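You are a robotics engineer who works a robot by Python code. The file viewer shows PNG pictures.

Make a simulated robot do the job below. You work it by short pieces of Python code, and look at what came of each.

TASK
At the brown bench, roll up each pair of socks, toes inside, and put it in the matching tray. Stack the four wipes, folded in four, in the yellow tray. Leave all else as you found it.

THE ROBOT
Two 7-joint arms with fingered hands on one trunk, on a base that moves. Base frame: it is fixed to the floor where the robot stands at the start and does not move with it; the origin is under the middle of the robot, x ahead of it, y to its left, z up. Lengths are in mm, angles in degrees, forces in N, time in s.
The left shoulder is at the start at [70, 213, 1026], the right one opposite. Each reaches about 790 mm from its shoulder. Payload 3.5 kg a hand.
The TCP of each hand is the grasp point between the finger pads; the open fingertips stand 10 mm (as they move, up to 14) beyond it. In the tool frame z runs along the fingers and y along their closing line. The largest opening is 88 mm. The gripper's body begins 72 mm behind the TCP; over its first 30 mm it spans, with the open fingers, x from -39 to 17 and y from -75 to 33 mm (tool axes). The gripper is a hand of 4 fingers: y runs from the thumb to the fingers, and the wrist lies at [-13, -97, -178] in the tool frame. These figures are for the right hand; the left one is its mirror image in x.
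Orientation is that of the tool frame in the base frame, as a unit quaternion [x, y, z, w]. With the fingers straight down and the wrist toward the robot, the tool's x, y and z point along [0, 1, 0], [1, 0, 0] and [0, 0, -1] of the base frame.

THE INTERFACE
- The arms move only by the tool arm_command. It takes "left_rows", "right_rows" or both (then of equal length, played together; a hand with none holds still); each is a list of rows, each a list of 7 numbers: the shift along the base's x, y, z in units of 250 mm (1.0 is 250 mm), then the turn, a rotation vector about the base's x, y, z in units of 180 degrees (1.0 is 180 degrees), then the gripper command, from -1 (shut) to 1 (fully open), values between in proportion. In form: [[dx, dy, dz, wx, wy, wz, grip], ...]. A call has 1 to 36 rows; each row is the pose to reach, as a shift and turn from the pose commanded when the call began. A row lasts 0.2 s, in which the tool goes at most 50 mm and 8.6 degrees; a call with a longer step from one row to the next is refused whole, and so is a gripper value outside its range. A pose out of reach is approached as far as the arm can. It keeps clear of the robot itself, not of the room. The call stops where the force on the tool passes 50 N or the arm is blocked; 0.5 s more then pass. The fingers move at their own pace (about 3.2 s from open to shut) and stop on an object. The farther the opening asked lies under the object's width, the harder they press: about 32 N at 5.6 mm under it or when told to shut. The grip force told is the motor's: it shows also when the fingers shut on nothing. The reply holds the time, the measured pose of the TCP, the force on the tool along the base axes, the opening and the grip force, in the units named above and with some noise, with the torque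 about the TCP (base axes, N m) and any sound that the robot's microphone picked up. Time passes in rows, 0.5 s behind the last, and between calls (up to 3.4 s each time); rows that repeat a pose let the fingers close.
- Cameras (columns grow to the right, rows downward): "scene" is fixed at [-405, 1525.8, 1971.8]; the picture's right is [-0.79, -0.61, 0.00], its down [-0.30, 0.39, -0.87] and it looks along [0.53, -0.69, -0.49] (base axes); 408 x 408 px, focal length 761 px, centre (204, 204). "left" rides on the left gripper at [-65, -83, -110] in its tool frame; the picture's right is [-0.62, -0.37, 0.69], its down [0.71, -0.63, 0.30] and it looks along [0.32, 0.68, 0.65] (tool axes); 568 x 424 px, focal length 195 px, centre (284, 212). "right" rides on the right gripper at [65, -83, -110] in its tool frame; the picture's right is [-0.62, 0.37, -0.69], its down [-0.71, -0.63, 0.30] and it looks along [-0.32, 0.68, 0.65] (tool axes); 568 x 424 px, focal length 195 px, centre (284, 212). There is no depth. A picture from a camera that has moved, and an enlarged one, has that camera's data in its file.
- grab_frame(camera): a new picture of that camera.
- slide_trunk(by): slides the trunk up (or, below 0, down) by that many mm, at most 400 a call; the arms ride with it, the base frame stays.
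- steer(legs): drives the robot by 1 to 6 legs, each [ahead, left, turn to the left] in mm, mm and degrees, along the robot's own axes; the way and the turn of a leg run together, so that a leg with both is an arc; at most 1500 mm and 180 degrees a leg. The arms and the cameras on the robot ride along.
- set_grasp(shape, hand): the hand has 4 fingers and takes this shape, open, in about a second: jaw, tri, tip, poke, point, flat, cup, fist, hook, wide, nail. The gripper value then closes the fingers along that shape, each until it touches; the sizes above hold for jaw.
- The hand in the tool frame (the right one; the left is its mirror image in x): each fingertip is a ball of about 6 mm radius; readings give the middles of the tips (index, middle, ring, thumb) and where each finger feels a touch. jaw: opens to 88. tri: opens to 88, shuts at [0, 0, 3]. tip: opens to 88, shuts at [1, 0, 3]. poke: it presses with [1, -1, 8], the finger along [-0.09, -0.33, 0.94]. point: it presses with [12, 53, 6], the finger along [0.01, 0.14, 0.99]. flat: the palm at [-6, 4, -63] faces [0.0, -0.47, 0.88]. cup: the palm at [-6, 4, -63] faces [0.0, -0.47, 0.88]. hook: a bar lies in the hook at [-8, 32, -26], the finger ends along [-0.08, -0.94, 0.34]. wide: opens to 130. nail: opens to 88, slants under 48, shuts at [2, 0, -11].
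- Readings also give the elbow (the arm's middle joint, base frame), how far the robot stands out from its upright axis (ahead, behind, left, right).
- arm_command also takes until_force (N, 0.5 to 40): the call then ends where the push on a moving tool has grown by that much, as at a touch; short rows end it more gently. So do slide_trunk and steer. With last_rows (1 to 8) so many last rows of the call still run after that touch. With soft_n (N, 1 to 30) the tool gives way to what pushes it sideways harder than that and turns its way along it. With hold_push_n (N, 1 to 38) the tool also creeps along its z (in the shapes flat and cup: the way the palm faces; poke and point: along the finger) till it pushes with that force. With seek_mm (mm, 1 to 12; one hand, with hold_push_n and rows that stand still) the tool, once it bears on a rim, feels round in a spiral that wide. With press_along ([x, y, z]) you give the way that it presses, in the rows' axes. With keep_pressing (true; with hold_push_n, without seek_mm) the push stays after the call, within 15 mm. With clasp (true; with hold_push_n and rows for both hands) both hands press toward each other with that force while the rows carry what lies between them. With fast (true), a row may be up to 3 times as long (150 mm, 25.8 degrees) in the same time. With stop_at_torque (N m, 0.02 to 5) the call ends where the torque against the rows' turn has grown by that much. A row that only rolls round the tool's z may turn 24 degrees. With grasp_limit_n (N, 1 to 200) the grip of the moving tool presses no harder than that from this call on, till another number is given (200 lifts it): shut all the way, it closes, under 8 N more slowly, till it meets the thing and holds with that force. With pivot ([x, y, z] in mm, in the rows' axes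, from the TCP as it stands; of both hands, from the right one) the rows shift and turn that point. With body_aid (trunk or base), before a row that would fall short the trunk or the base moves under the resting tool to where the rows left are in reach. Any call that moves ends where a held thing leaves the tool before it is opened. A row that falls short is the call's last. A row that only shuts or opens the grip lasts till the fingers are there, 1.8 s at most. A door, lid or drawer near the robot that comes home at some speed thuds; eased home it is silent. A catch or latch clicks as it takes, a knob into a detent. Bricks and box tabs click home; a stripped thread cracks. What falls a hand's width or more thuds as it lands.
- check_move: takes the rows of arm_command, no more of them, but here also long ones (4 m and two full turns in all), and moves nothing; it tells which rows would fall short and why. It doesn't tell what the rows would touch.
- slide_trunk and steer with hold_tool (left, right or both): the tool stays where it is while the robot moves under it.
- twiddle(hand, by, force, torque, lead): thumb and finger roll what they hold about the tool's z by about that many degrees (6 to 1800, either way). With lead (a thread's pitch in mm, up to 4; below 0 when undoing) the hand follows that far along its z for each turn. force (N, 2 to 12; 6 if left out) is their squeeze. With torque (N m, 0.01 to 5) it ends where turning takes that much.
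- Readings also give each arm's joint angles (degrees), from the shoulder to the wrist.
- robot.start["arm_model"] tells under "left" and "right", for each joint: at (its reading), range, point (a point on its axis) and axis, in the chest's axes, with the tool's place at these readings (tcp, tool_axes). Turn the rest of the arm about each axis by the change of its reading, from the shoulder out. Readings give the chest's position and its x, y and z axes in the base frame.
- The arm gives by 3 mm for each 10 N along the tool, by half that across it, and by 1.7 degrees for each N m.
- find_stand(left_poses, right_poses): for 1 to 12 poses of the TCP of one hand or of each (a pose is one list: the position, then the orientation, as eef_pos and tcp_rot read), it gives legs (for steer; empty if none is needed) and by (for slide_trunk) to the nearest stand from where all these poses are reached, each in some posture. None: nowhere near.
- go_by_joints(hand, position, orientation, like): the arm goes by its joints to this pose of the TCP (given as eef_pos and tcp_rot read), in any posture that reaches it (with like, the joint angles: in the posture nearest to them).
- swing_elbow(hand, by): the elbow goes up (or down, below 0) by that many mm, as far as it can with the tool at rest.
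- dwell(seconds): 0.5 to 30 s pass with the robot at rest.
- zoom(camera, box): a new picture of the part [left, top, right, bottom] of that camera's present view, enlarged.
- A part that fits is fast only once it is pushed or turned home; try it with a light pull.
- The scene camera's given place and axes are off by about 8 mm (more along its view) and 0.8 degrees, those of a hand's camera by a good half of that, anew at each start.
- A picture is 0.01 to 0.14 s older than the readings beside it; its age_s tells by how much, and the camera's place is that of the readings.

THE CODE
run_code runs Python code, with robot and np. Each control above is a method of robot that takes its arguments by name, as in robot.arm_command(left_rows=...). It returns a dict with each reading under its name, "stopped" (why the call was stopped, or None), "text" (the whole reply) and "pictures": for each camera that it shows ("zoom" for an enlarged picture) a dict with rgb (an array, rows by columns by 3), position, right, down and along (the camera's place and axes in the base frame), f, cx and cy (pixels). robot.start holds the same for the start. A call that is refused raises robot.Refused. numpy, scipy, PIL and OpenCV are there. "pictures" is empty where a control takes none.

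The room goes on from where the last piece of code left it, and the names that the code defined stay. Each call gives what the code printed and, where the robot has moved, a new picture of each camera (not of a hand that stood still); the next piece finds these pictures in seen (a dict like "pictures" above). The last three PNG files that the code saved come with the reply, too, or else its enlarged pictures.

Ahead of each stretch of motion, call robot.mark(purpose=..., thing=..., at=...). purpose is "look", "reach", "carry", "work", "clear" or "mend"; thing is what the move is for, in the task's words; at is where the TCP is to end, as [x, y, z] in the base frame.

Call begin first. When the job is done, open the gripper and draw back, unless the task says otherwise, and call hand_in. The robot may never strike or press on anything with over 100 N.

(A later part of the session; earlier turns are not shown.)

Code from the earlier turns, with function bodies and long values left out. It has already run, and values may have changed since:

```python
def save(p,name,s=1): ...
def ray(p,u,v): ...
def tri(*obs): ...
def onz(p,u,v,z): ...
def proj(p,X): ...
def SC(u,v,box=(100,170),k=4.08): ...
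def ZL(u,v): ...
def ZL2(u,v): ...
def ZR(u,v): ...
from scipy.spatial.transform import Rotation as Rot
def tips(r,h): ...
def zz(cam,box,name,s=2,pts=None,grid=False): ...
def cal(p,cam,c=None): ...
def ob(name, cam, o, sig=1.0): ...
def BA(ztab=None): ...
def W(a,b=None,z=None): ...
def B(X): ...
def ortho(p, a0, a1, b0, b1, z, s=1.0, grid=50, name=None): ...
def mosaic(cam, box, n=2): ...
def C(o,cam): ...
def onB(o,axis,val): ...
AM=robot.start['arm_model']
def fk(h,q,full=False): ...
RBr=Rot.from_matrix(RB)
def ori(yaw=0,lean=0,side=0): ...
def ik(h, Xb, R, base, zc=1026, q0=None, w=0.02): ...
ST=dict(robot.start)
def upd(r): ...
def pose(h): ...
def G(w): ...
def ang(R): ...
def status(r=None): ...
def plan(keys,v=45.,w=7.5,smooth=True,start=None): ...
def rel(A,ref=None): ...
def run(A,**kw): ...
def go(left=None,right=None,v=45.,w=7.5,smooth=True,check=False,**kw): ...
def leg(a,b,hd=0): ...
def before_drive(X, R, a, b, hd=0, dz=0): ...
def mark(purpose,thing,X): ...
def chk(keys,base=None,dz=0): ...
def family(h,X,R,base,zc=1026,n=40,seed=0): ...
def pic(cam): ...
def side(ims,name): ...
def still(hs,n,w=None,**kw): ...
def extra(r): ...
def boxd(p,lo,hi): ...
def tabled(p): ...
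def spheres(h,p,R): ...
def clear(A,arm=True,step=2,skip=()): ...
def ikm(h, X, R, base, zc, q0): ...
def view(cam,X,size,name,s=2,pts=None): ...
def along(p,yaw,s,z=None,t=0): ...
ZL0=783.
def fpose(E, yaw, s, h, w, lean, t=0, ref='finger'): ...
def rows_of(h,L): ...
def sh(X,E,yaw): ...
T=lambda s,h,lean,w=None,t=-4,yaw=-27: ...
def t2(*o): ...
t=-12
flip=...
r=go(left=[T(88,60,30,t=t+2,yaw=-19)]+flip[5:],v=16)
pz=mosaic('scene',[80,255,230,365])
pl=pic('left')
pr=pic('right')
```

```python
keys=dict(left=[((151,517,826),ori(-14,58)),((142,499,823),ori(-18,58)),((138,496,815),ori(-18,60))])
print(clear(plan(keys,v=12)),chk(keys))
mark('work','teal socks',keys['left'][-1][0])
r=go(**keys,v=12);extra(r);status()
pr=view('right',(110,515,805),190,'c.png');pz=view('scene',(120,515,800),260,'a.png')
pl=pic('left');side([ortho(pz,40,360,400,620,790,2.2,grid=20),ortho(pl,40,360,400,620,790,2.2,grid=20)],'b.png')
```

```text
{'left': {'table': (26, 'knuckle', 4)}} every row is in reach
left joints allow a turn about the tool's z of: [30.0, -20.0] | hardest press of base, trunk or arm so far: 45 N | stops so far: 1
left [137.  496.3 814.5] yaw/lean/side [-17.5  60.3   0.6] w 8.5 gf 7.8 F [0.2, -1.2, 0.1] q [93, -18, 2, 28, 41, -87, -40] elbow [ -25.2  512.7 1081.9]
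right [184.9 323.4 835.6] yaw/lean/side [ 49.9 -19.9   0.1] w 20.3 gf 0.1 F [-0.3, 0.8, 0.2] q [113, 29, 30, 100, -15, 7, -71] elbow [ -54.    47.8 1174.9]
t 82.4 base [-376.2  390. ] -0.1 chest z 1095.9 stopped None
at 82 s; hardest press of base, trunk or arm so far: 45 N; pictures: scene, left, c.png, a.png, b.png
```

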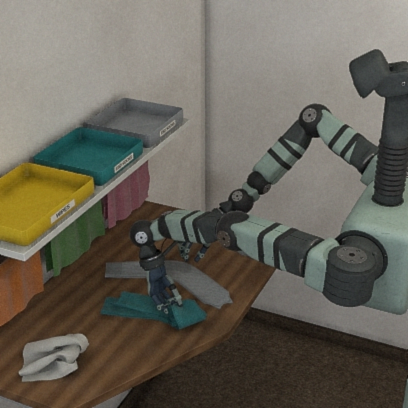

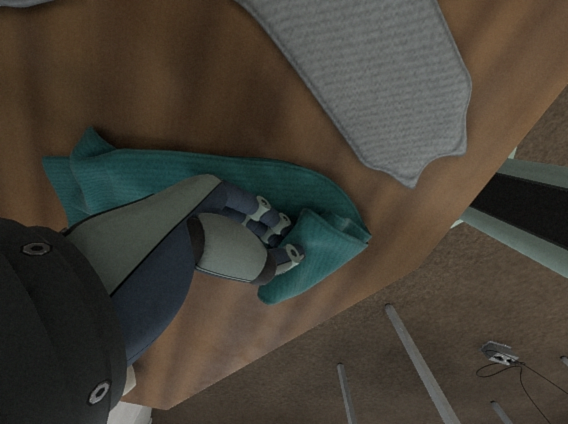

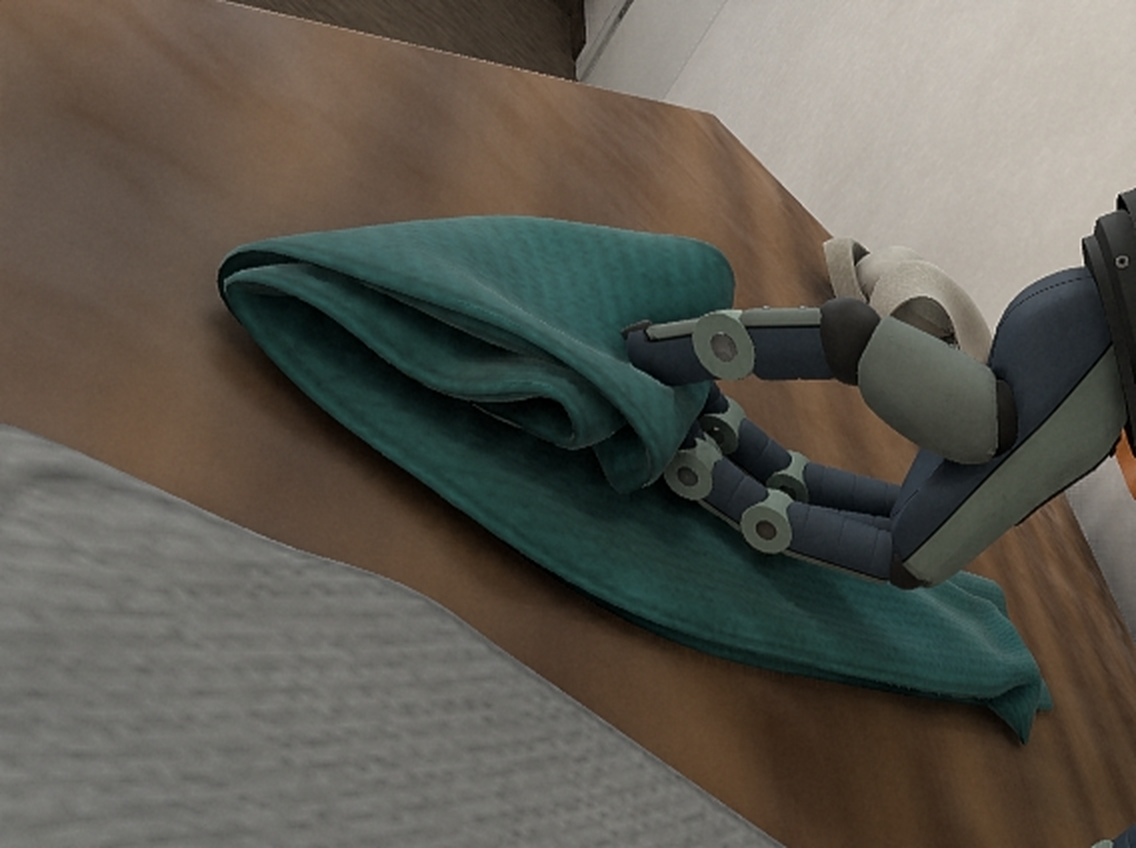

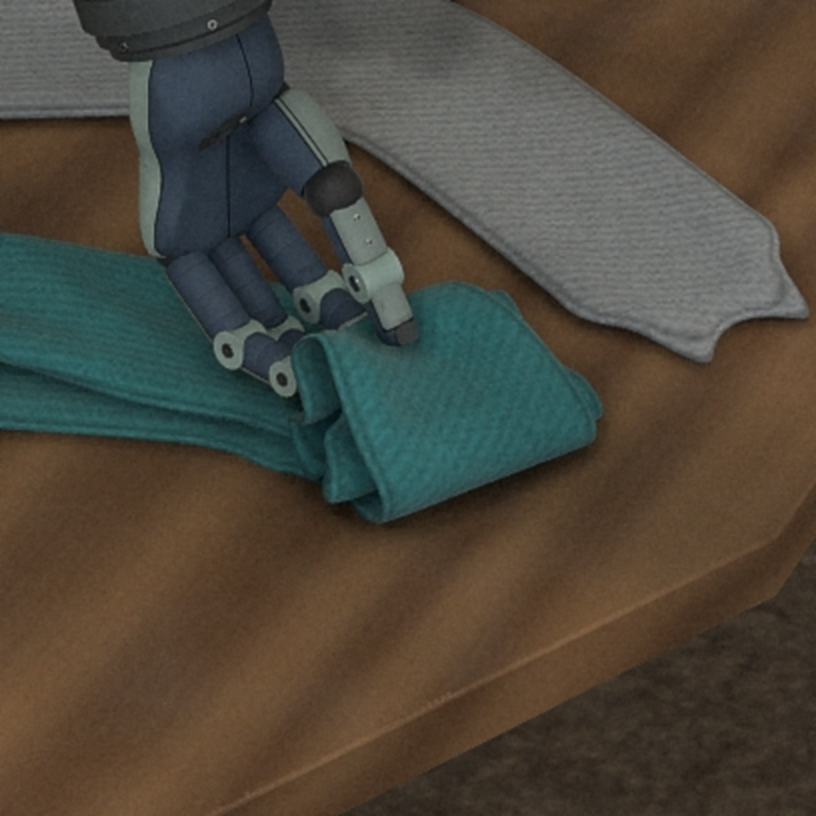

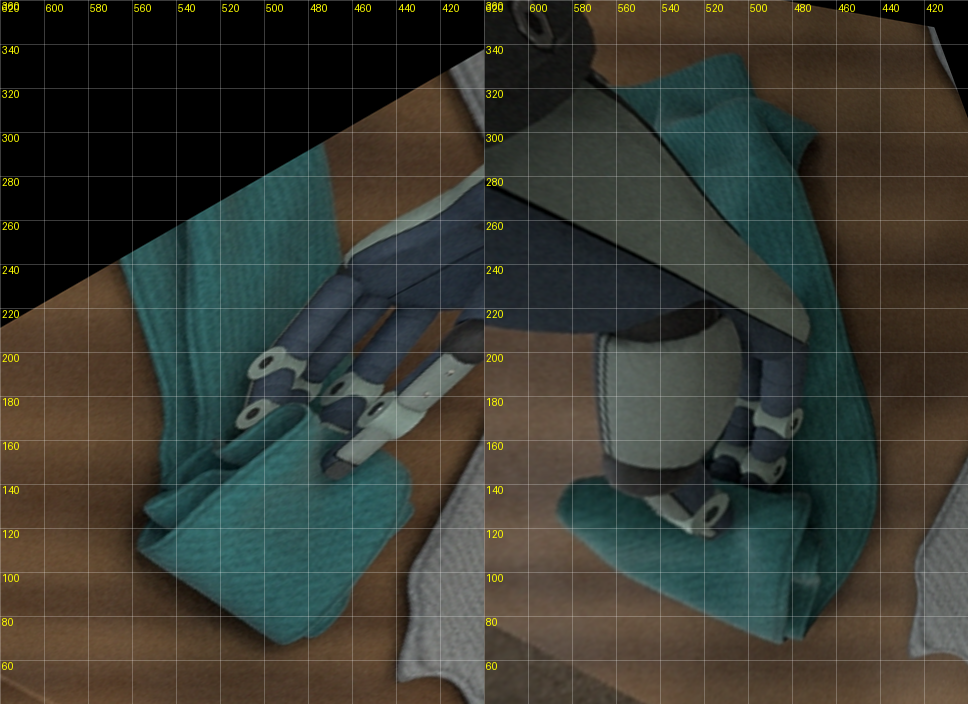

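```python
def TT(E,yaw,s,h,lean,w=None,t=0,hy=None): return (along((E[0],E[1],0),yaw,s,ZL0+h,t),ori(yaw if hy is None else hy,lean),w)
Ec=(138,496);E2=(89,524)
keys=dict(left=[TT(Ec,-18,3,33,57,20),TT(Ec,-18,27,42,50,26),TT(Ec,-18,15,85,33,36),TT(E2,-28,15,78,-10,50),TT(E2,-28,2,52,-35,56,t=-3)])
print(clear(plan(keys,v=[6,15,30,40,30])),chk(keys))
mark('reach','teal socks',keys['left'][-1][0])
r=go(**keys,v=[6,15,30,40,30]);extra(r);status()
pr=view('right',(110,515,800),170,'c.png');pz=view('scene',(120,515,800),220,'a.png');pl=view('left',(100,520,795),130,'b.png')
```

```text
{'left': {}} every row is in reach
left joints allow a turn about the tool's z of: [160.0, -30.0] | hardest press of base, trunk or arm so far: 45 N | stops so far: 1
left [ 88.5 521.2 836.9] yaw/lean/side [-28.1 -35.1  -0.3] w 53.8 gf 0.1 F [0.3, 0.1, -0.3] q [86, 61, 44, 131, -40, 35, -117] elbow [-149.7  851.4 1064. ]
right [184.7 324.4 835.4] yaw/lean/side [ 50.1 -19.8  -0.1] w 20.3 gf 0.1 F [-0.2, 1.0, 0.6] q [112, 28, 30, 100, -15, 6, -71] elbow [ -53.7   48.9 1175. ]
t 86.3 base [-376.2  390. ] -0.1 chest z 1096.2 stopped None
at 86 s; hardest press of base, trunk or arm so far: 45 N; pictures: scene, left, c.png, a.png, b.png
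```

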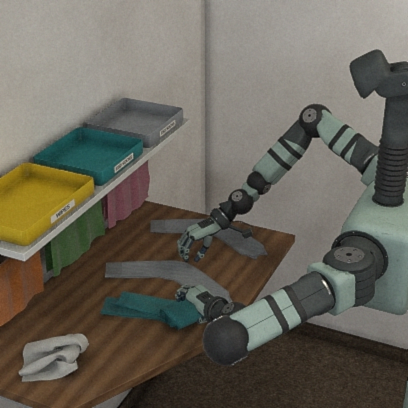

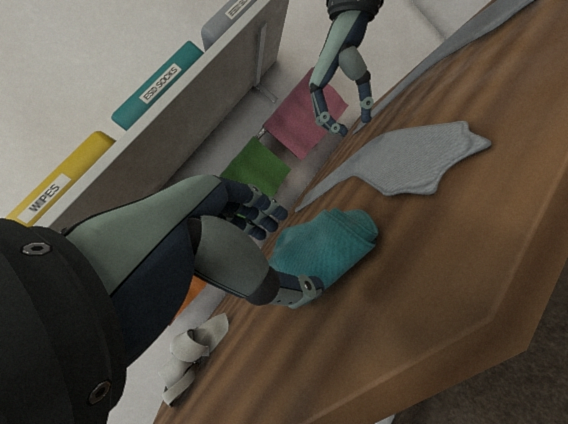

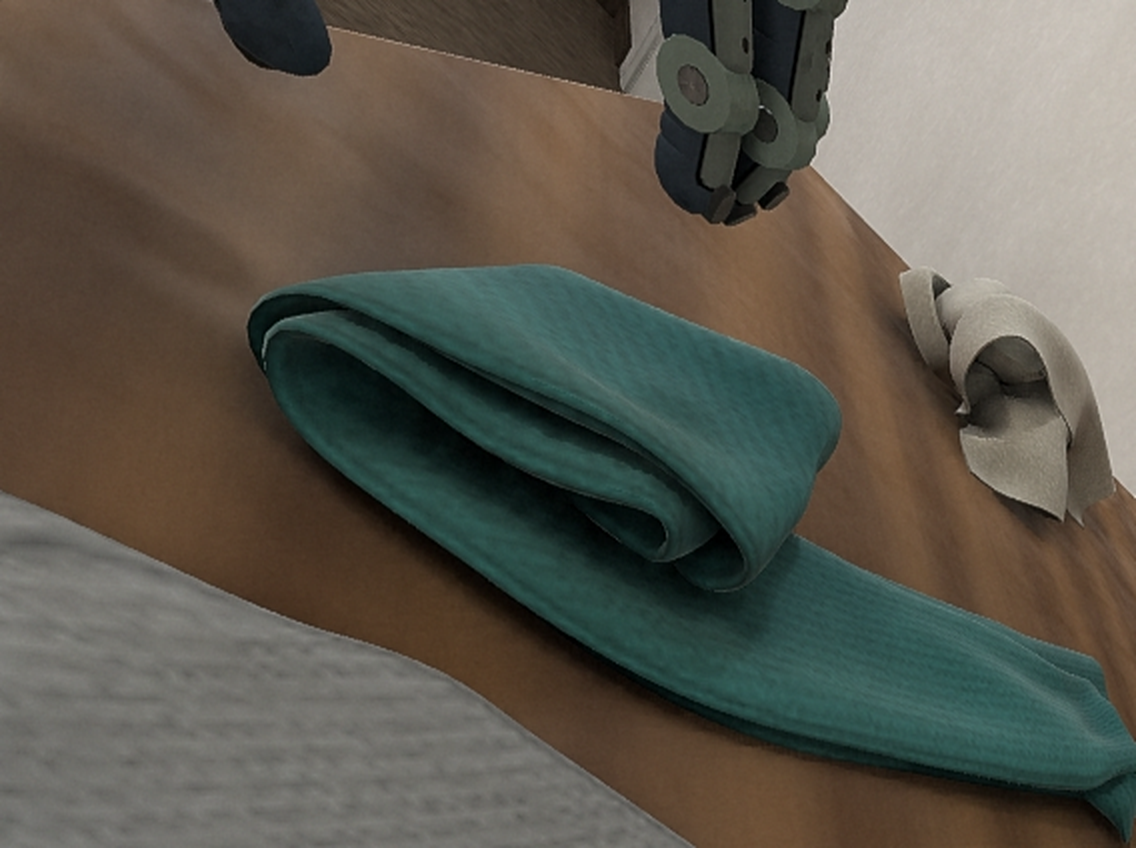

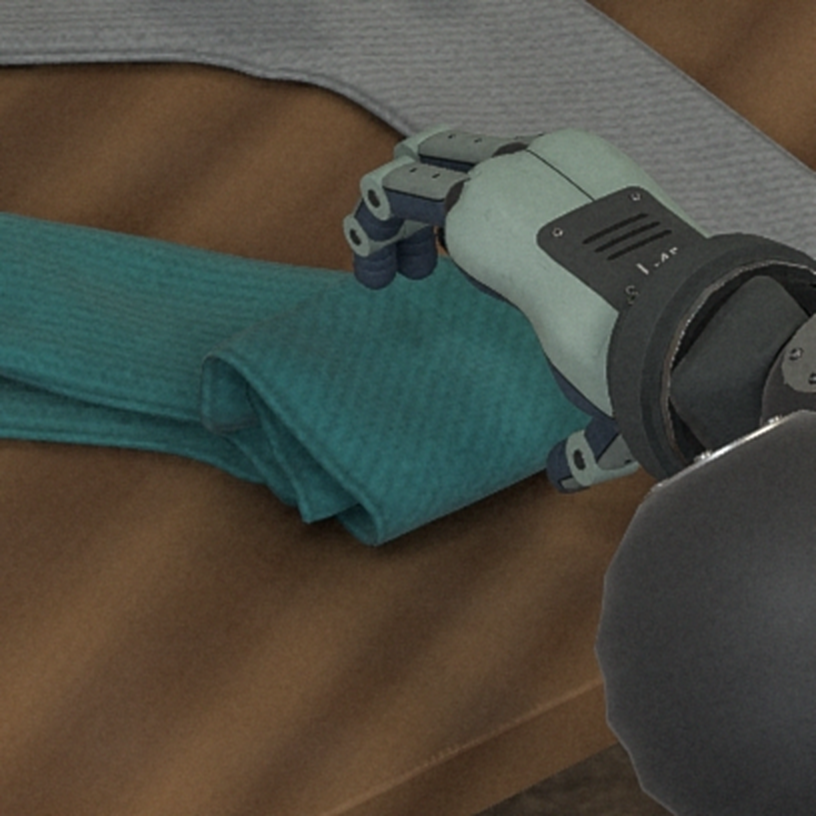

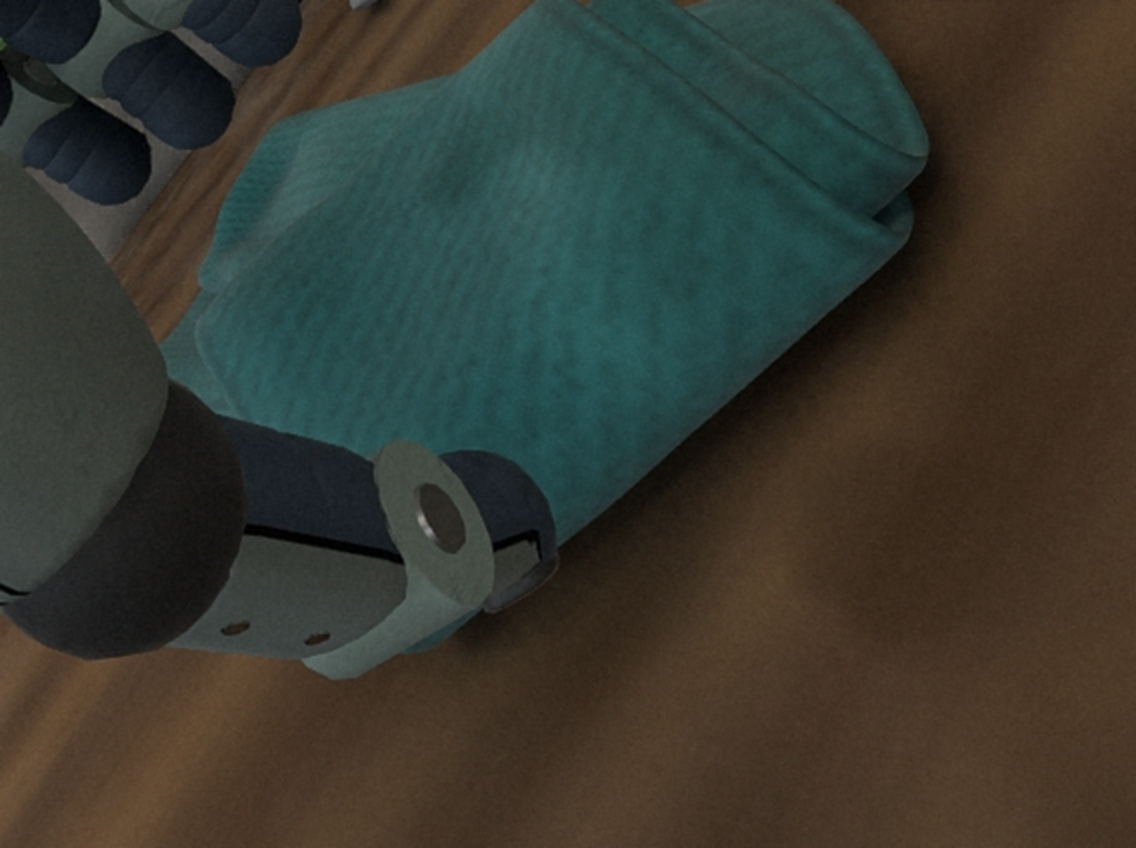

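```python
def t3(*o):
    X,e=tri(*[(p,u/2,v/2) for p,u,v in o]);return B(X),e
a1=t3((pr,250,322),(pl,912,232));a2=onB((pz,375/2,543/2),2,792);print(a1,a2,t3((pr,838,420),(pz,205,360)))
E2=tuple((a1[0][:2]+a2[:2])/2);y2=-np.degrees(np.arctan2(a2[0]-a1[0][0],a2[1]-a1[0][1]));print(E2,y2)
def reargrip(E,yaw,depth=14,w0=50,w1=14,t=-3,lean=-35,back=15,hand='left'):
    pre=[fpose(E,yaw,-back-1,14,w0,lean,t,'thumb'),fpose(E,yaw,-back,5.5,w0,lean,t,'thumb')]
    n=int(np.ceil((w0-w1)/5))
    L=[fpose(E,yaw,-back+(back+depth)*i/n,5.0,w0+(w1-w0)*i/n,lean,t,'thumb') for i in range(1,n+1)]
    L+=[(L[-1][0],L[-1][1],0)]*2
    go(**{hand:pre},v=[20,8]);r=run(rows_of(hand,L));print('width',ST[hand+'_width'],ST[hand+'_gripper_force'],B(ST[hand+'_eef_pos']));return r
mark('reach','teal socks',along(E2+(0,),y2,25,798))
r=reargrip(E2,y2,depth=17,w0=54,w1=14)
pr=view('right',(110,515,800),170,'c.png');pl=view('left',(100,520,795),130,'b.png')
```

```text
(array([ 70.9, 482.4, 789.7]), [1.2, 1.2]) [109.2 558.9 792. ] (array([167.9, 538.7, 817.2]), [2.6, 2.6])
(np.float64(90.05000000000001), np.float64(520.65)) -26.595001921612372
width 14.2 6.9 [112.3 506.2 798.5]
at 92 s; hardest press of base, trunk or arm so far: 45 N; pictures: scene, left, c.png, b.png
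```

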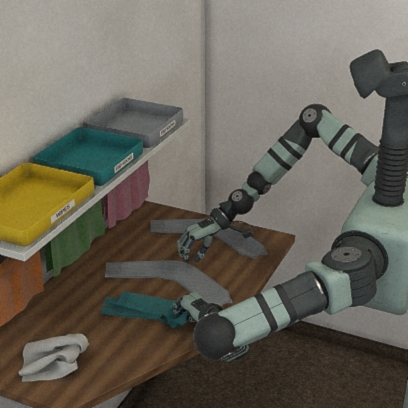

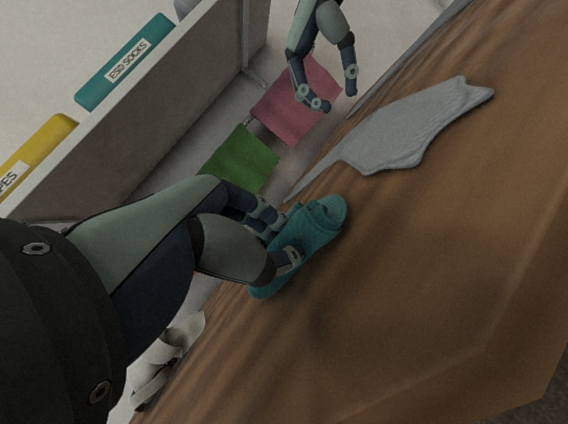

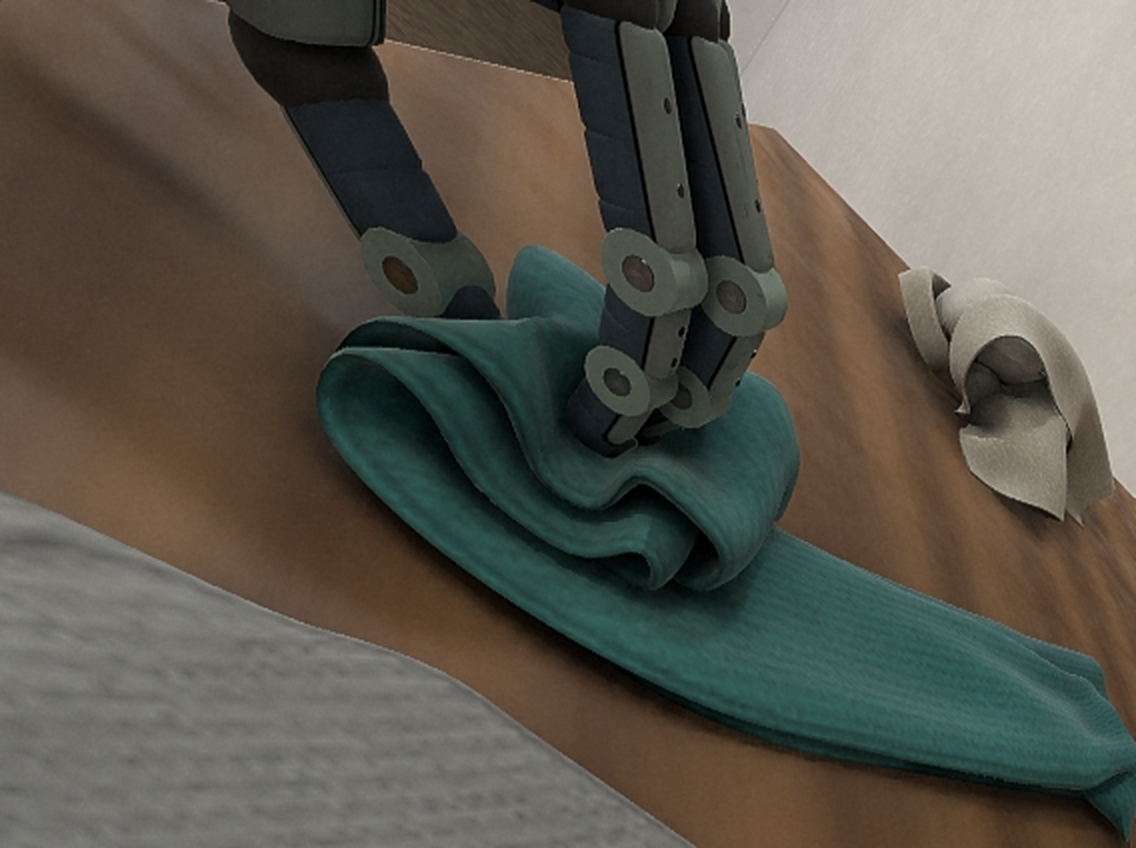

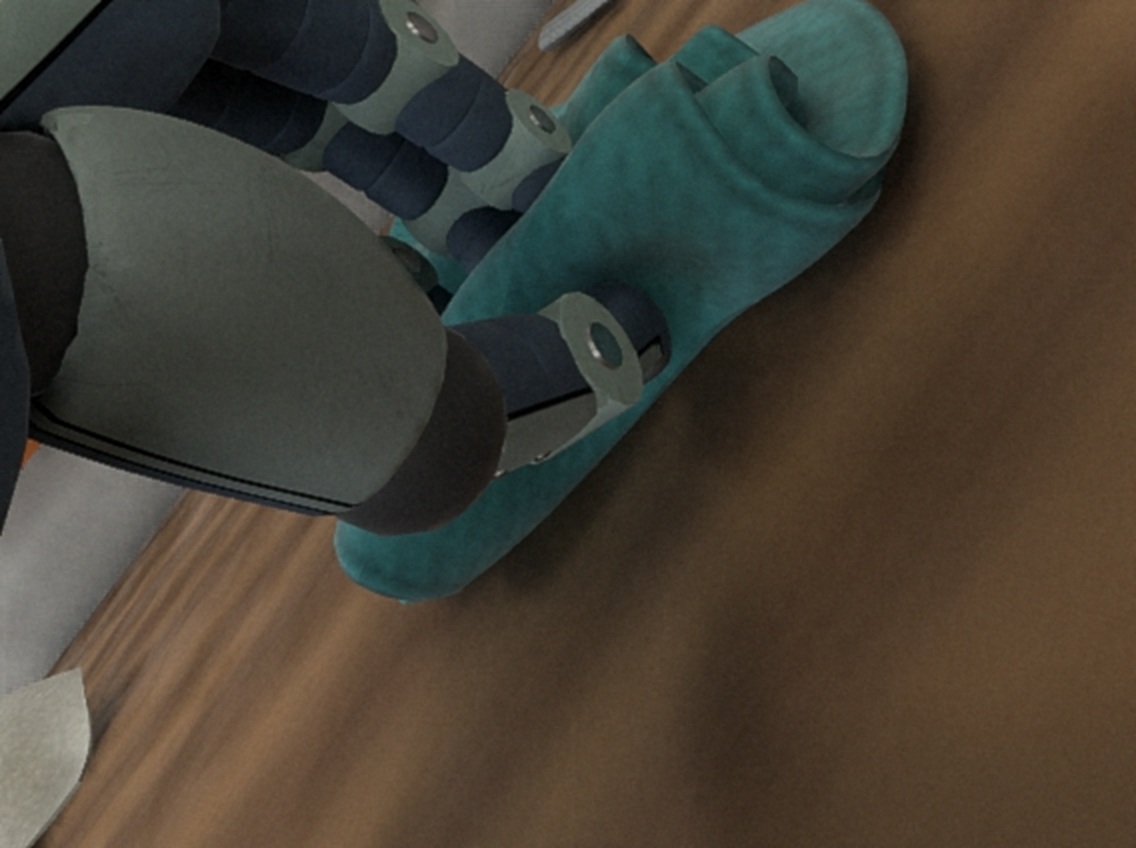

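```python
K=lambda a,b,h,yaw,lean,w=None:((a,b,ZL0+h),ori(yaw,lean),w)
f1=[K(78,504,22,-26,-35),K(46,500,36,-22,-35),K(54,497,51,-15,-25),K(76,495,57,-6,2)]
f2=[K(108,497,56,2,30),K(133,500,47,7,52),K(143,502,39,9,60)]
print(clear(plan(dict(left=f1+f2),v=16)),chk(dict(left=f1+f2+[K(168,506,48,9,50)])))
mark('work','teal socks',f2[-1][0])
r=go(left=f1,v=16);extra(r);status()
pr=view('right',(90,505,805),190,'c.png');pz=view('scene',(130,505,800),300,'a.png')
pl=pic('left');side([ortho(pz,0,320,400,620,788,2.2,grid=20),ortho(pl,0,320,400,620,788,2.2,grid=20)],'b.png')
```

```text
{'left': {'IKerr': (101.4, 17)}} left hand would fall short: row 5, 6, 7, 8 (row 5: joint 3, 7 at its end (1 is at the shoulder); short by 29.0 mm and 26.0 degrees; another posture of the arm reaches the last pose; with body_aid the robot looks for a place from which the rows are in reach)
left joints allow a turn about the tool's z of: [0.0, -20.0] | hardest press of base, trunk or arm so far: 45 N | stops so far: 1
left [ 75.6 494.4 838.8] yaw/lean/side [-6.1  2.  -0.1] w 13.9 gf 7.8 F [0.2, -0.4, -0.4] q [20, 15, 146, 127, -26, 106, -173] elbow [-183.3  662.9  834.2]
right [184.7 323.8 835.4] yaw/lean/side [ 49.9 -19.8  -0. ] w 20.3 gf 0.1 F [-0.3, 1.0, 0.2] q [112, 28, 30, 100, -15, 6, -71] elbow [ -53.7   48.9 1175. ]
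t 101.1 base [-376.2  390. ] -0.1 chest z 1096.8 stopped None
at 101 s; hardest press of base, trunk or arm so far: 45 N; pictures: scene, left, c.png, a.png, b.png
```

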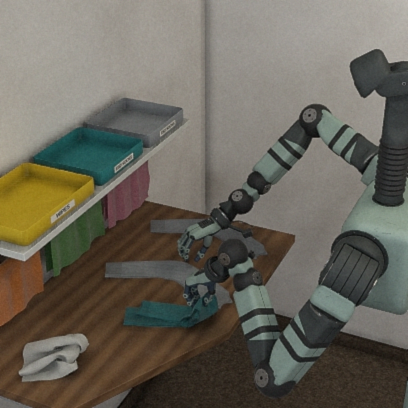

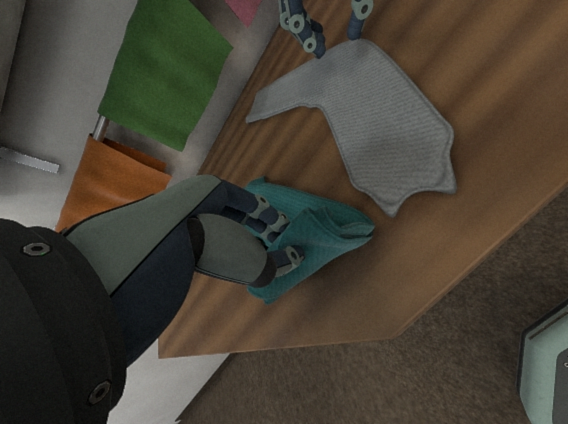

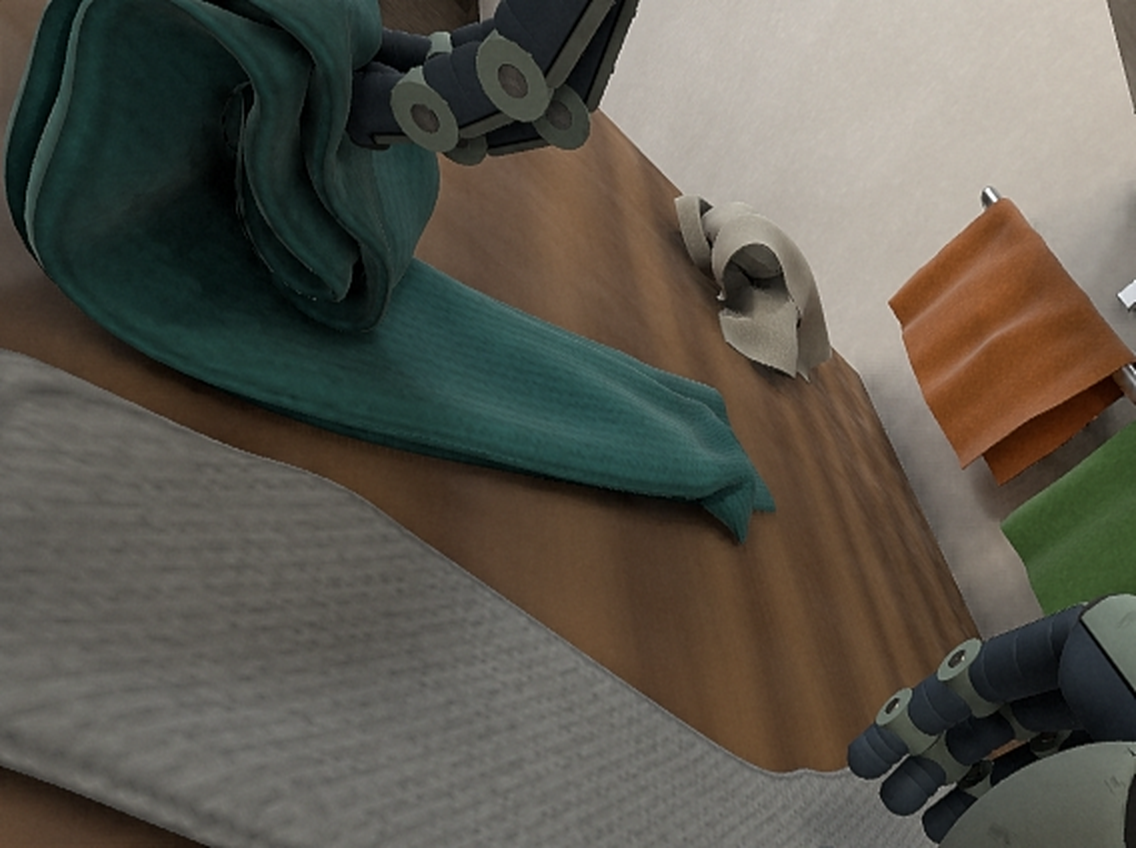

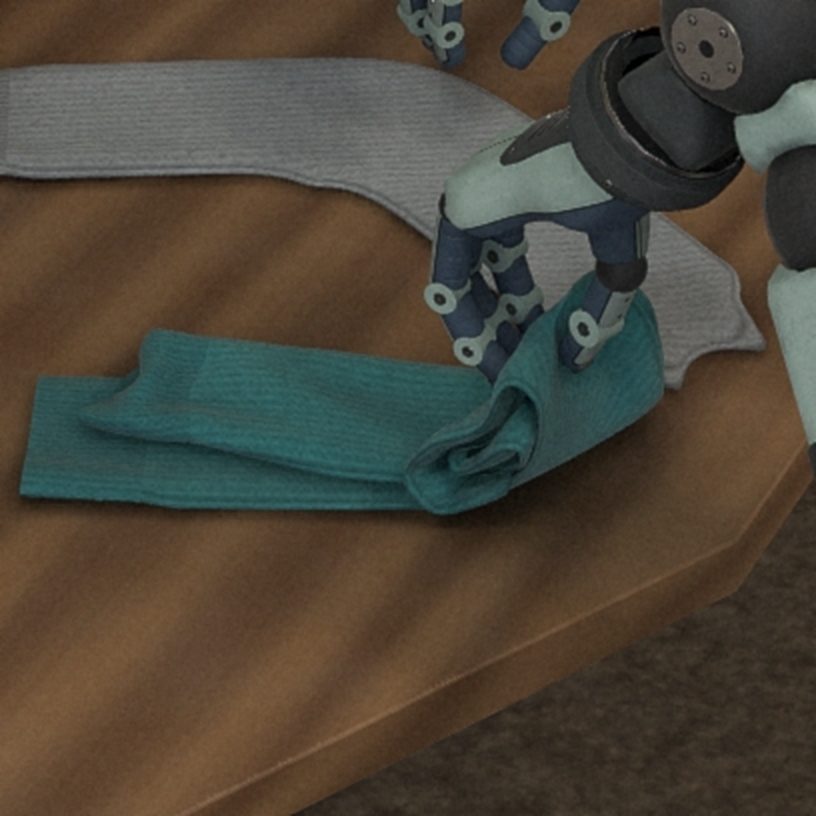

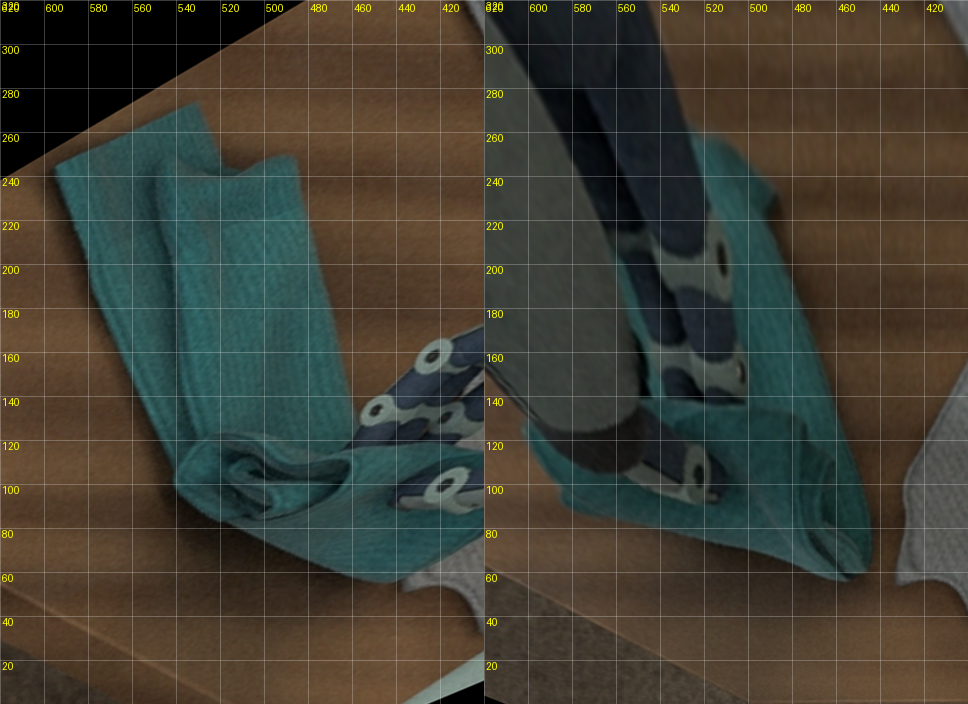

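```python
def curbase():
    x=ST['robot x, y, heading'];b=B([x[0],x[1],0]);return (b[0],b[1],x[2]-13.3),ST['chest position'][2]
def selfmotion(h,X,R,q0,sgn=1,n=60,step=6,base=None):
    bs,zc=curbase() if base is None else base
    Rc=RBr*Rot.from_euler('z',bs[2],degrees=True);pc=W(bs[0],bs[1],zc)+Rc.apply([3,0,0])
    pt=Rc.inv().apply(W(X)-pc);Rt=Rc.inv()*R;rg=np.array(AM[h]['range'])
    def f(q):
        p,Rm=fk(h,q);return np.r_[p-pt,np.degrees((Rot.from_matrix(Rm)*Rt.inv()).as_rotvec())*3]
    def J(q): f0=f(q);return np.array([(f(q+1e-3*e)-f0)/1e-3 for e in np.eye(7)]).T
    q=np.array(q0,float)
    for _ in range(30):
        d=np.linalg.pinv(J(q))@f(q);q-=d*min(1,8/max(1e-9,np.abs(d).max()))
    prev=None;out=[]
    for i in range(n):
        nv=np.linalg.svd(J(q))[2][-1]
        if prev is None: nv*=np.sign(nv[0])*sgn
        elif nv@prev<0: nv=-nv
        prev=nv;q=q+step*nv
        for _ in range(3): q-=np.linalg.pinv(J(q))@f(q)
        el=B(Rc.apply(fk(h,q,True)[2][3])+pc);out.append((q.round(0),el,round(np.minimum(q-rg[:,0],rg[:,1]-q).min())))
    return out
for k in [K(76,495,57,-6,2),K(70,495,56,-10,-12),K(60,497,53,-15,-25)]:
    print(k[0],ang(k[1]))
    for o in selfmotion('left',k[0],k[1],ST['left_joint angles'],n=22,step=14)[::2]: print('  ',*o)
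```

```text
(76, 495, 840.0) [-6.  2.  0.]
   [  24.   19.  140.  126.  -36.  107. -176.] [-167.3  680.6  846.6] -4
   [  34.   25.  126.  125.  -56.  109. -182.] [-137.3  708.3  876.9] -10
   [  45.   30.  111.  124.  -75.  112. -187.] [-106.1  725.3  915.2] -15
   [  58.   31.   94.  122.  -93.  116. -190.] [-76.4 731.3 959.7] -18
   [  72.   30.   76.  121. -109.  121. -191.] [ -50.4  725.4 1008.9] -25
   [  85.   25.   59.  119. -124.  126. -190.] [ -29.8  705.4 1060.9] -40
   [  97.   17.   42.  117. -139.  132. -186.] [ -16.8  668.5 1111.1] -55
   [ 105.    5.   25.  116. -154.  138. -180.] [ -14.3  614.5 1151.1] -70
   [ 110.   -9.   10.  115. -169.  141. -171.] [ -23.6  549.1 1171.4] -85
   [ 111.  -24.   -6.  114. -184.  142. -162.] [ -43.2  483.5 1166.7] -100
   [ 106.  -38.  -23.  115. -198.  140. -154.] [ -68.5  430.  1140. ] -114
(70, 495, 839.0) [-10. -12.   0.]
   [  15.   25.  137.  135.  -36.   88. -175.] [-212.3  711.9  837.6] -3
   [  25.   31.  123.  134.  -57.   89. -182.] [-178.6  733.8  863.4] -10
   [  37.   34.  108.  133.  -76.   91. -187.] [-142.1  746.1  895.5] -15
   [  50.   35.   91.  132.  -93.   93. -190.] [-105.7  748.9  934. ] -18
   [  65.   33.   74.  132. -109.   96. -191.] [-71.5 741.1 978.8] -25
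   [  79.   28.   56.  131. -124.   99. -189.] [ -41.8  719.4 1028.4] -40
   [  91.   19.   39.  130. -139.  102. -185.] [ -19.8  679.7 1078.6] -55
   [  99.    6.   22.  129. -153.  105. -179.] [ -10.5  620.8 1120. ] -69
   [ 104.  -10.    7.  128. -168.  107. -170.] [ -17.2  549.3 1140.9] -84
   [ 104.  -26.   -9.  128. -181.  108. -162.] [ -38.8  479.1 1134.9] -97
   [  98.  -39.  -27.  128. -194.  107. -153.] [ -68.6  424.8 1106.4] -110
(60, 497, 836.0) [-15. -25.   0.]
   [ -10.   10.  165.  139.    4.   65. -170.] [-329.2  646.2  804.7] -18
   [  -3.   27.  152.  139.   -9.   65. -160.] [-293.7  725.9  827.6] -5
   [   8.   41.  136.  139.  -20.   65. -152.] [-250.6  780.9  866.5] 5
   [  23.   50.  117.  139.  -30.   66. -145.] [-210.3  810.8  908.5] 5
   [  40.   54.   97.  139.  -37.   66. -140.] [-175.7  823.4  947.6] 5
   [  57.   54.   77.  139.  -44.   67. -134.] [-144.3  825.   985.3] 5
   [  74.   51.   57.  139.  -51.   67. -129.] [-112.8  816.3 1025.2] 5
   [  89.   43.   38.  139.  -60.   68. -122.] [ -79.3  792.5 1070.4] 5
   [ 100.   31.   20.  139.  -70.   69. -113.] [ -46.7  745.8 1118. ] 5
   [ 107.   15.    5.  138.  -81.   71. -103.] [ -24.   674.7 1155.9] 3
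   [110.  -3.  -8. 138. -93.  73. -92.] [ -18.8  589.8 1171.1] -9
at 101 s; hardest press of base, trunk or arm so far: 45 N; pictures: none, as the robot has not moved
```

```python
bs,zc=curbase()
qgood=[108,47,62,125,47,27,-43]
for k,db in [(K(70,495,56,-10,-12),0),(K(60,497,53,-15,-25),0),(K(60,497,53,-15,-25),-50),(K(70,495,56,-10,-12),-50),(K(70,495,56,-10,-12),-100)]:
  for nm,q0 in (('good',qgood),('now',[74,51,57,139,-51,67,-129])):
    b2=((bs[0]+db,bs[1],bs[2]),zc)
    o=selfmotion('left',k[0],k[1],q0,sgn=-1,n=10,step=14,base=b2)[::-3]+selfmotion('left',k[0],k[1],q0,sgn=1,n=7,step=14,base=b2)[2::3]
    print(k[0],ang(k[1]),db,nm)
    for x in o: print('    ',x[0],x[1][2],x[2])
```

```text
(70, 495, 839.0) [-10. -12.   0.] 0 good
     [ 41.  17. 145. 130. 141.  66.  -5.] 897.6 -57
     [ 55.  31. 125. 131. 112.  61. -11.] 959.8 -28
     [ 76.  38.  98. 133.  89.  57. -10.] 1041.9 -5
     [ 99.  35.  70. 134.  70.  54.  -5.] 1128.6 10
     [124.  16.  36. 135.  40.  50.   4.] 1241.0 9
     [135.  -8.  17. 135.  15.  48.  12.] 1284.5 9
(70, 495, 839.0) [-10. -12.   0.] 0 now
     [ 33.  -2. 156. 128. 184.  68.  20.] 864.2 -100
     [ 39.  12. 149. 129. 151.  67.   0.] 885.4 -67
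     [ 50.  27. 133. 131. 121.  63. -10.] 935.5 -37
     [ 69.  37. 107. 132.  96.  58. -11.] 1014.1 -12
     [ 99.  35.  69. 134.  70.  54.  -5.] 1128.9 10
     [119.  22.  44. 134.  48.  51.   1.] 1216.0 10
(60, 497, 836.0) [-15. -25.   0.] 0 good
     [   3.   36.  142.  139.  -16.   65. -155.] 851.0 5
     [  25.   50.  114.  139.  -31.   66. -144.] 913.6 5
     [  51.   54.   84.  139.  -41.   66. -136.] 971.1 5
     [  76.   50.   54.  139.  -52.   67. -128.] 1030.6 5
     [ 102.   29.   18.  138.  -71.   69. -112.] 1123.6 6
     [109.   4.  -3. 138. -89.  72. -96.] 1168.6 -5
(60, 497, 836.0) [-15. -25.   0.] 0 now
     [  -3.   27.  152.  139.   -9.   65. -161.] 827.4 -5
     [  15.   46.  127.  139.  -25.   65. -149.] 887.4 5
     [  40.   54.   97.  139.  -37.   66. -140.] 947.3 5
     [  65.   53.   67.  139.  -47.   67. -132.] 1004.5 5
     [  95.   38.   29.  139.  -64.   69. -118.] 1094.2 5
     [ 107.   15.    5.  138.  -81.   71. -103.] 1155.7 3
(60, 497, 836.0) [-15. -25.   0.] -50 good
     [  13.   36.  148.  130.   13.   63. -130.] 860.4 -1
     [  34.   50.  122.  130.    7.   62. -111.] 933.8 14
     [ 59.  55.  93. 130.   3.  62. -96.] 1000.5 14
     [ 85.  52.  64. 130.  -2.  62. -83.] 1067.6 14
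     [113.  32.  29. 130. -10.  62. -58.] 1174.6 14
     [124.   7.  10. 130. -16.  64. -33.] 1237.2 14
(60, 497, 836.0) [-15. -25.   0.] -50 now
     [   6.   25.  158.  130.   15.   63. -141.] 829.8 -11
     [  23.   45.  135.  130.   10.   62. -119.] 899.1 12
     [  47.   54.  107.  130.    5.   62. -103.] 969.6 14
     [ 73.  54.  77. 130.   0.  62. -89.] 1034.7 14
     [105.  42.  40. 130.  -7.  62. -68.] 1135.1 14
     [120.  20.  18. 130. -13.  63. -45.] 1213.0 14
(70, 495, 839.0) [-10. -12.   0.] -50 good
     [ 37.  18. 156. 118. 108.  71. -49.] 887.6 -24
     [ 52.  34. 131. 120.  87.  61. -44.] 953.9 -3
     [ 73.  41. 102. 122.  71.  54. -35.] 1034.5 13
     [ 97.  39.  72. 123.  56.  49. -26.] 1117.4 21
     [122.  20.  37. 124.  32.  43. -11.] 1228.1 20
     [133.  -3.  16. 125.  11.  41.   2.] 1276.3 19
(70, 495, 839.0) [-10. -12.   0.] -50 now
     [ 36.   3. 168. 114. 138.  78. -36.] 874.4 -54
     [ 37.  18. 156. 118. 108.  71. -49.] 888.3 -24
     [ 52.  34. 131. 120.  87.  61. -43.] 955.0 -3
     [ 74.  41. 101. 122.  71.  54. -35.] 1035.7 13
     [104.  35.  62. 123.  51.  47. -23.] 1147.2 21
     [122.  20.  36. 124.  32.  43. -11.] 1229.2 20
(70, 495, 839.0) [-10. -12.   0.] -100 good
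     [ 36.  19. 159. 108.  77.  70. -84.] 883.3 -12
     [ 52.  33. 133. 109.  70.  59. -65.] 952.5 14
     [ 73.  40. 103. 110.  60.  50. -51.] 1031.3 24
     [ 95.  38.  73. 112.  48.  43. -38.] 1111.7 32
     [120.  20.  37. 113.  27.  36. -19.] 1217.1 31
     [129.  -2.  14. 114.   8.  33.  -3.] 1263.3 21
(70, 495, 839.0) [-10. -12.   0.] -100 now
     [  27.    7.  173.  109.   69.   78. -108.] 849.4 -26
     [ 38.  21. 155. 108.  76.  69. -80.] 893.0 -8
     [ 55.  35. 128. 109.  68.  58. -62.] 965.3 16
     [ 76.  40.  98. 110.  58.  49. -49.] 1044.4 26
     [105.  33.  59. 112.  41.  40. -32.] 1152.6 32
     [122.  17.  33. 113.  24.  35. -17.] 1227.9 31
at 101 s; hardest press of base, trunk or arm so far: 45 N; pictures: none, as the robot has not moved
```

```python
mark('mend','teal socks',(66,496,838))
keys=dict(left=[K(66,497,54,-14,-26)])
print(chk(keys))
r=go(**keys,v=16);extra(r);status()
r=upd(robot.swing_elbow(hand='left',by=260));extra(r);status()
f2=[K(100,500,55,-10,-20),K(108,501,55,-4,5),K(116,503,54,3,30),K(135,506,47,9,52),K(143,508,39,11,60)]
print(clear(plan(dict(left=f2),v=16)));A=go(left=f2,v=16,check=True)
```

```text
every row is in reach
left joints allow a turn about the tool's z of: [0.0, 0.0] | hardest press of base, trunk or arm so far: 45 N | stops so far: 1
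left [ 66.3 498.  837. ] yaw/lean/side [-14. -26.  -0.] w 13.9 gf 8.1 F [0.2, 0.0, -0.5] q [6, 37, 137, 138, -27, 64, -161] elbow [-258.6  764.2  853. ]
right [184.8 324.  835.4] yaw/lean/side [ 49.9 -19.8  -0. ] w 20.3 gf 0.1 F [-0.2, 1.0, 0.5] q [112, 28, 30, 100, -15, 6, -71] elbow [ -53.7   48.9 1175. ]
t 103.1 base [-376.2  390. ] -0.1 chest z 1096.6 stopped None
hardest press of base, trunk or arm so far: 45 N | stops so far: 1
left [ 68.4 497.9 837. ] yaw/lean/side [-14.1 -26.1   0.1] w 13.9 gf 8.2 F [0.2, -0.3, -0.3] q [100, 29, 20, 137, -76, 70, -117] elbow [ -45.1  738.3 1113.9]
right [184.9 323.9 835.2] yaw/lean/side [ 49.9 -19.8   0.1] w 20.3 gf 0.1 F [-0.1, 1.3, 0.5] q [112, 28, 30, 100, -15, 6, -71] elbow [ -53.7   48.9 1175. ]
t 106.2 base [-376.2  390. ] -0.1 chest z 1096.7 stopped None
{'left': {}}
14 rows: every row is in reach
left fingertips at the last pose, as now bent (base frame): [[619.0, 361.0, 812.0], [615.0, 375.0, 811.0], [608.0, 387.0, 814.0], [611.0, 363.0, 828.0]]
at 106 s; hardest press of base, trunk or arm so far: 45 N; pictures: scene, left
```

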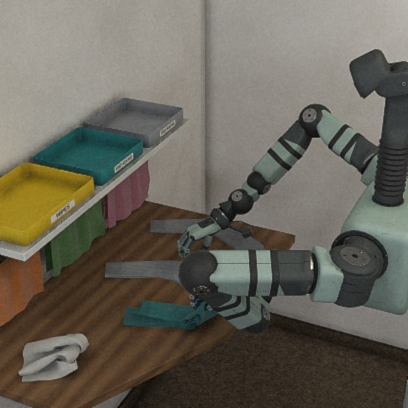

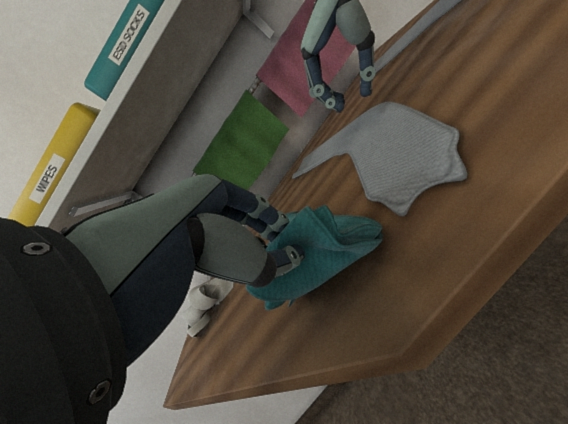

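```python
mark('work','teal socks',f2[-1][0])
r=go(left=f2,v=16);extra(r);status()
pr=view('right',(110,505,805),190,'c.png');pz=view('scene',(140,515,800),300,'a.png')
pl=pic('left');side([ortho(pz,0,320,400,620,788,2.2,grid=20),ortho(pl,0,320,400,620,788,2.2,grid=20)],'b.png')
```

```text
left joints allow a turn about the tool's z of: [60.0, -30.0] | hardest press of base, trunk or arm so far: 45 N | stops so far: 1
left [140.7 507.  821.8] yaw/lean/side [11.7 59.8  1. ] w 13.7 gf 8.0 F [0.3, -1.2, -0.1] q [101, -5, 16, 43, 35, -78, -10] elbow [ -14.4  567.7 1126.2]
right [184.2 323.7 835.7] yaw/lean/side [ 50.  -19.9  -0. ] w 20.3 gf 0.1 F [-0.3, 1.1, 0.4] q [113, 29, 30, 100, -15, 7, -71] elbow [ -54.    47.8 1176. ]
t 113.0 base [-376.2  390. ] -0.1 chest z 1096.7 stopped None
at 113 s; hardest press of base, trunk or arm so far: 45 N; pictures: scene, left, c.png, a.png, b.png
```

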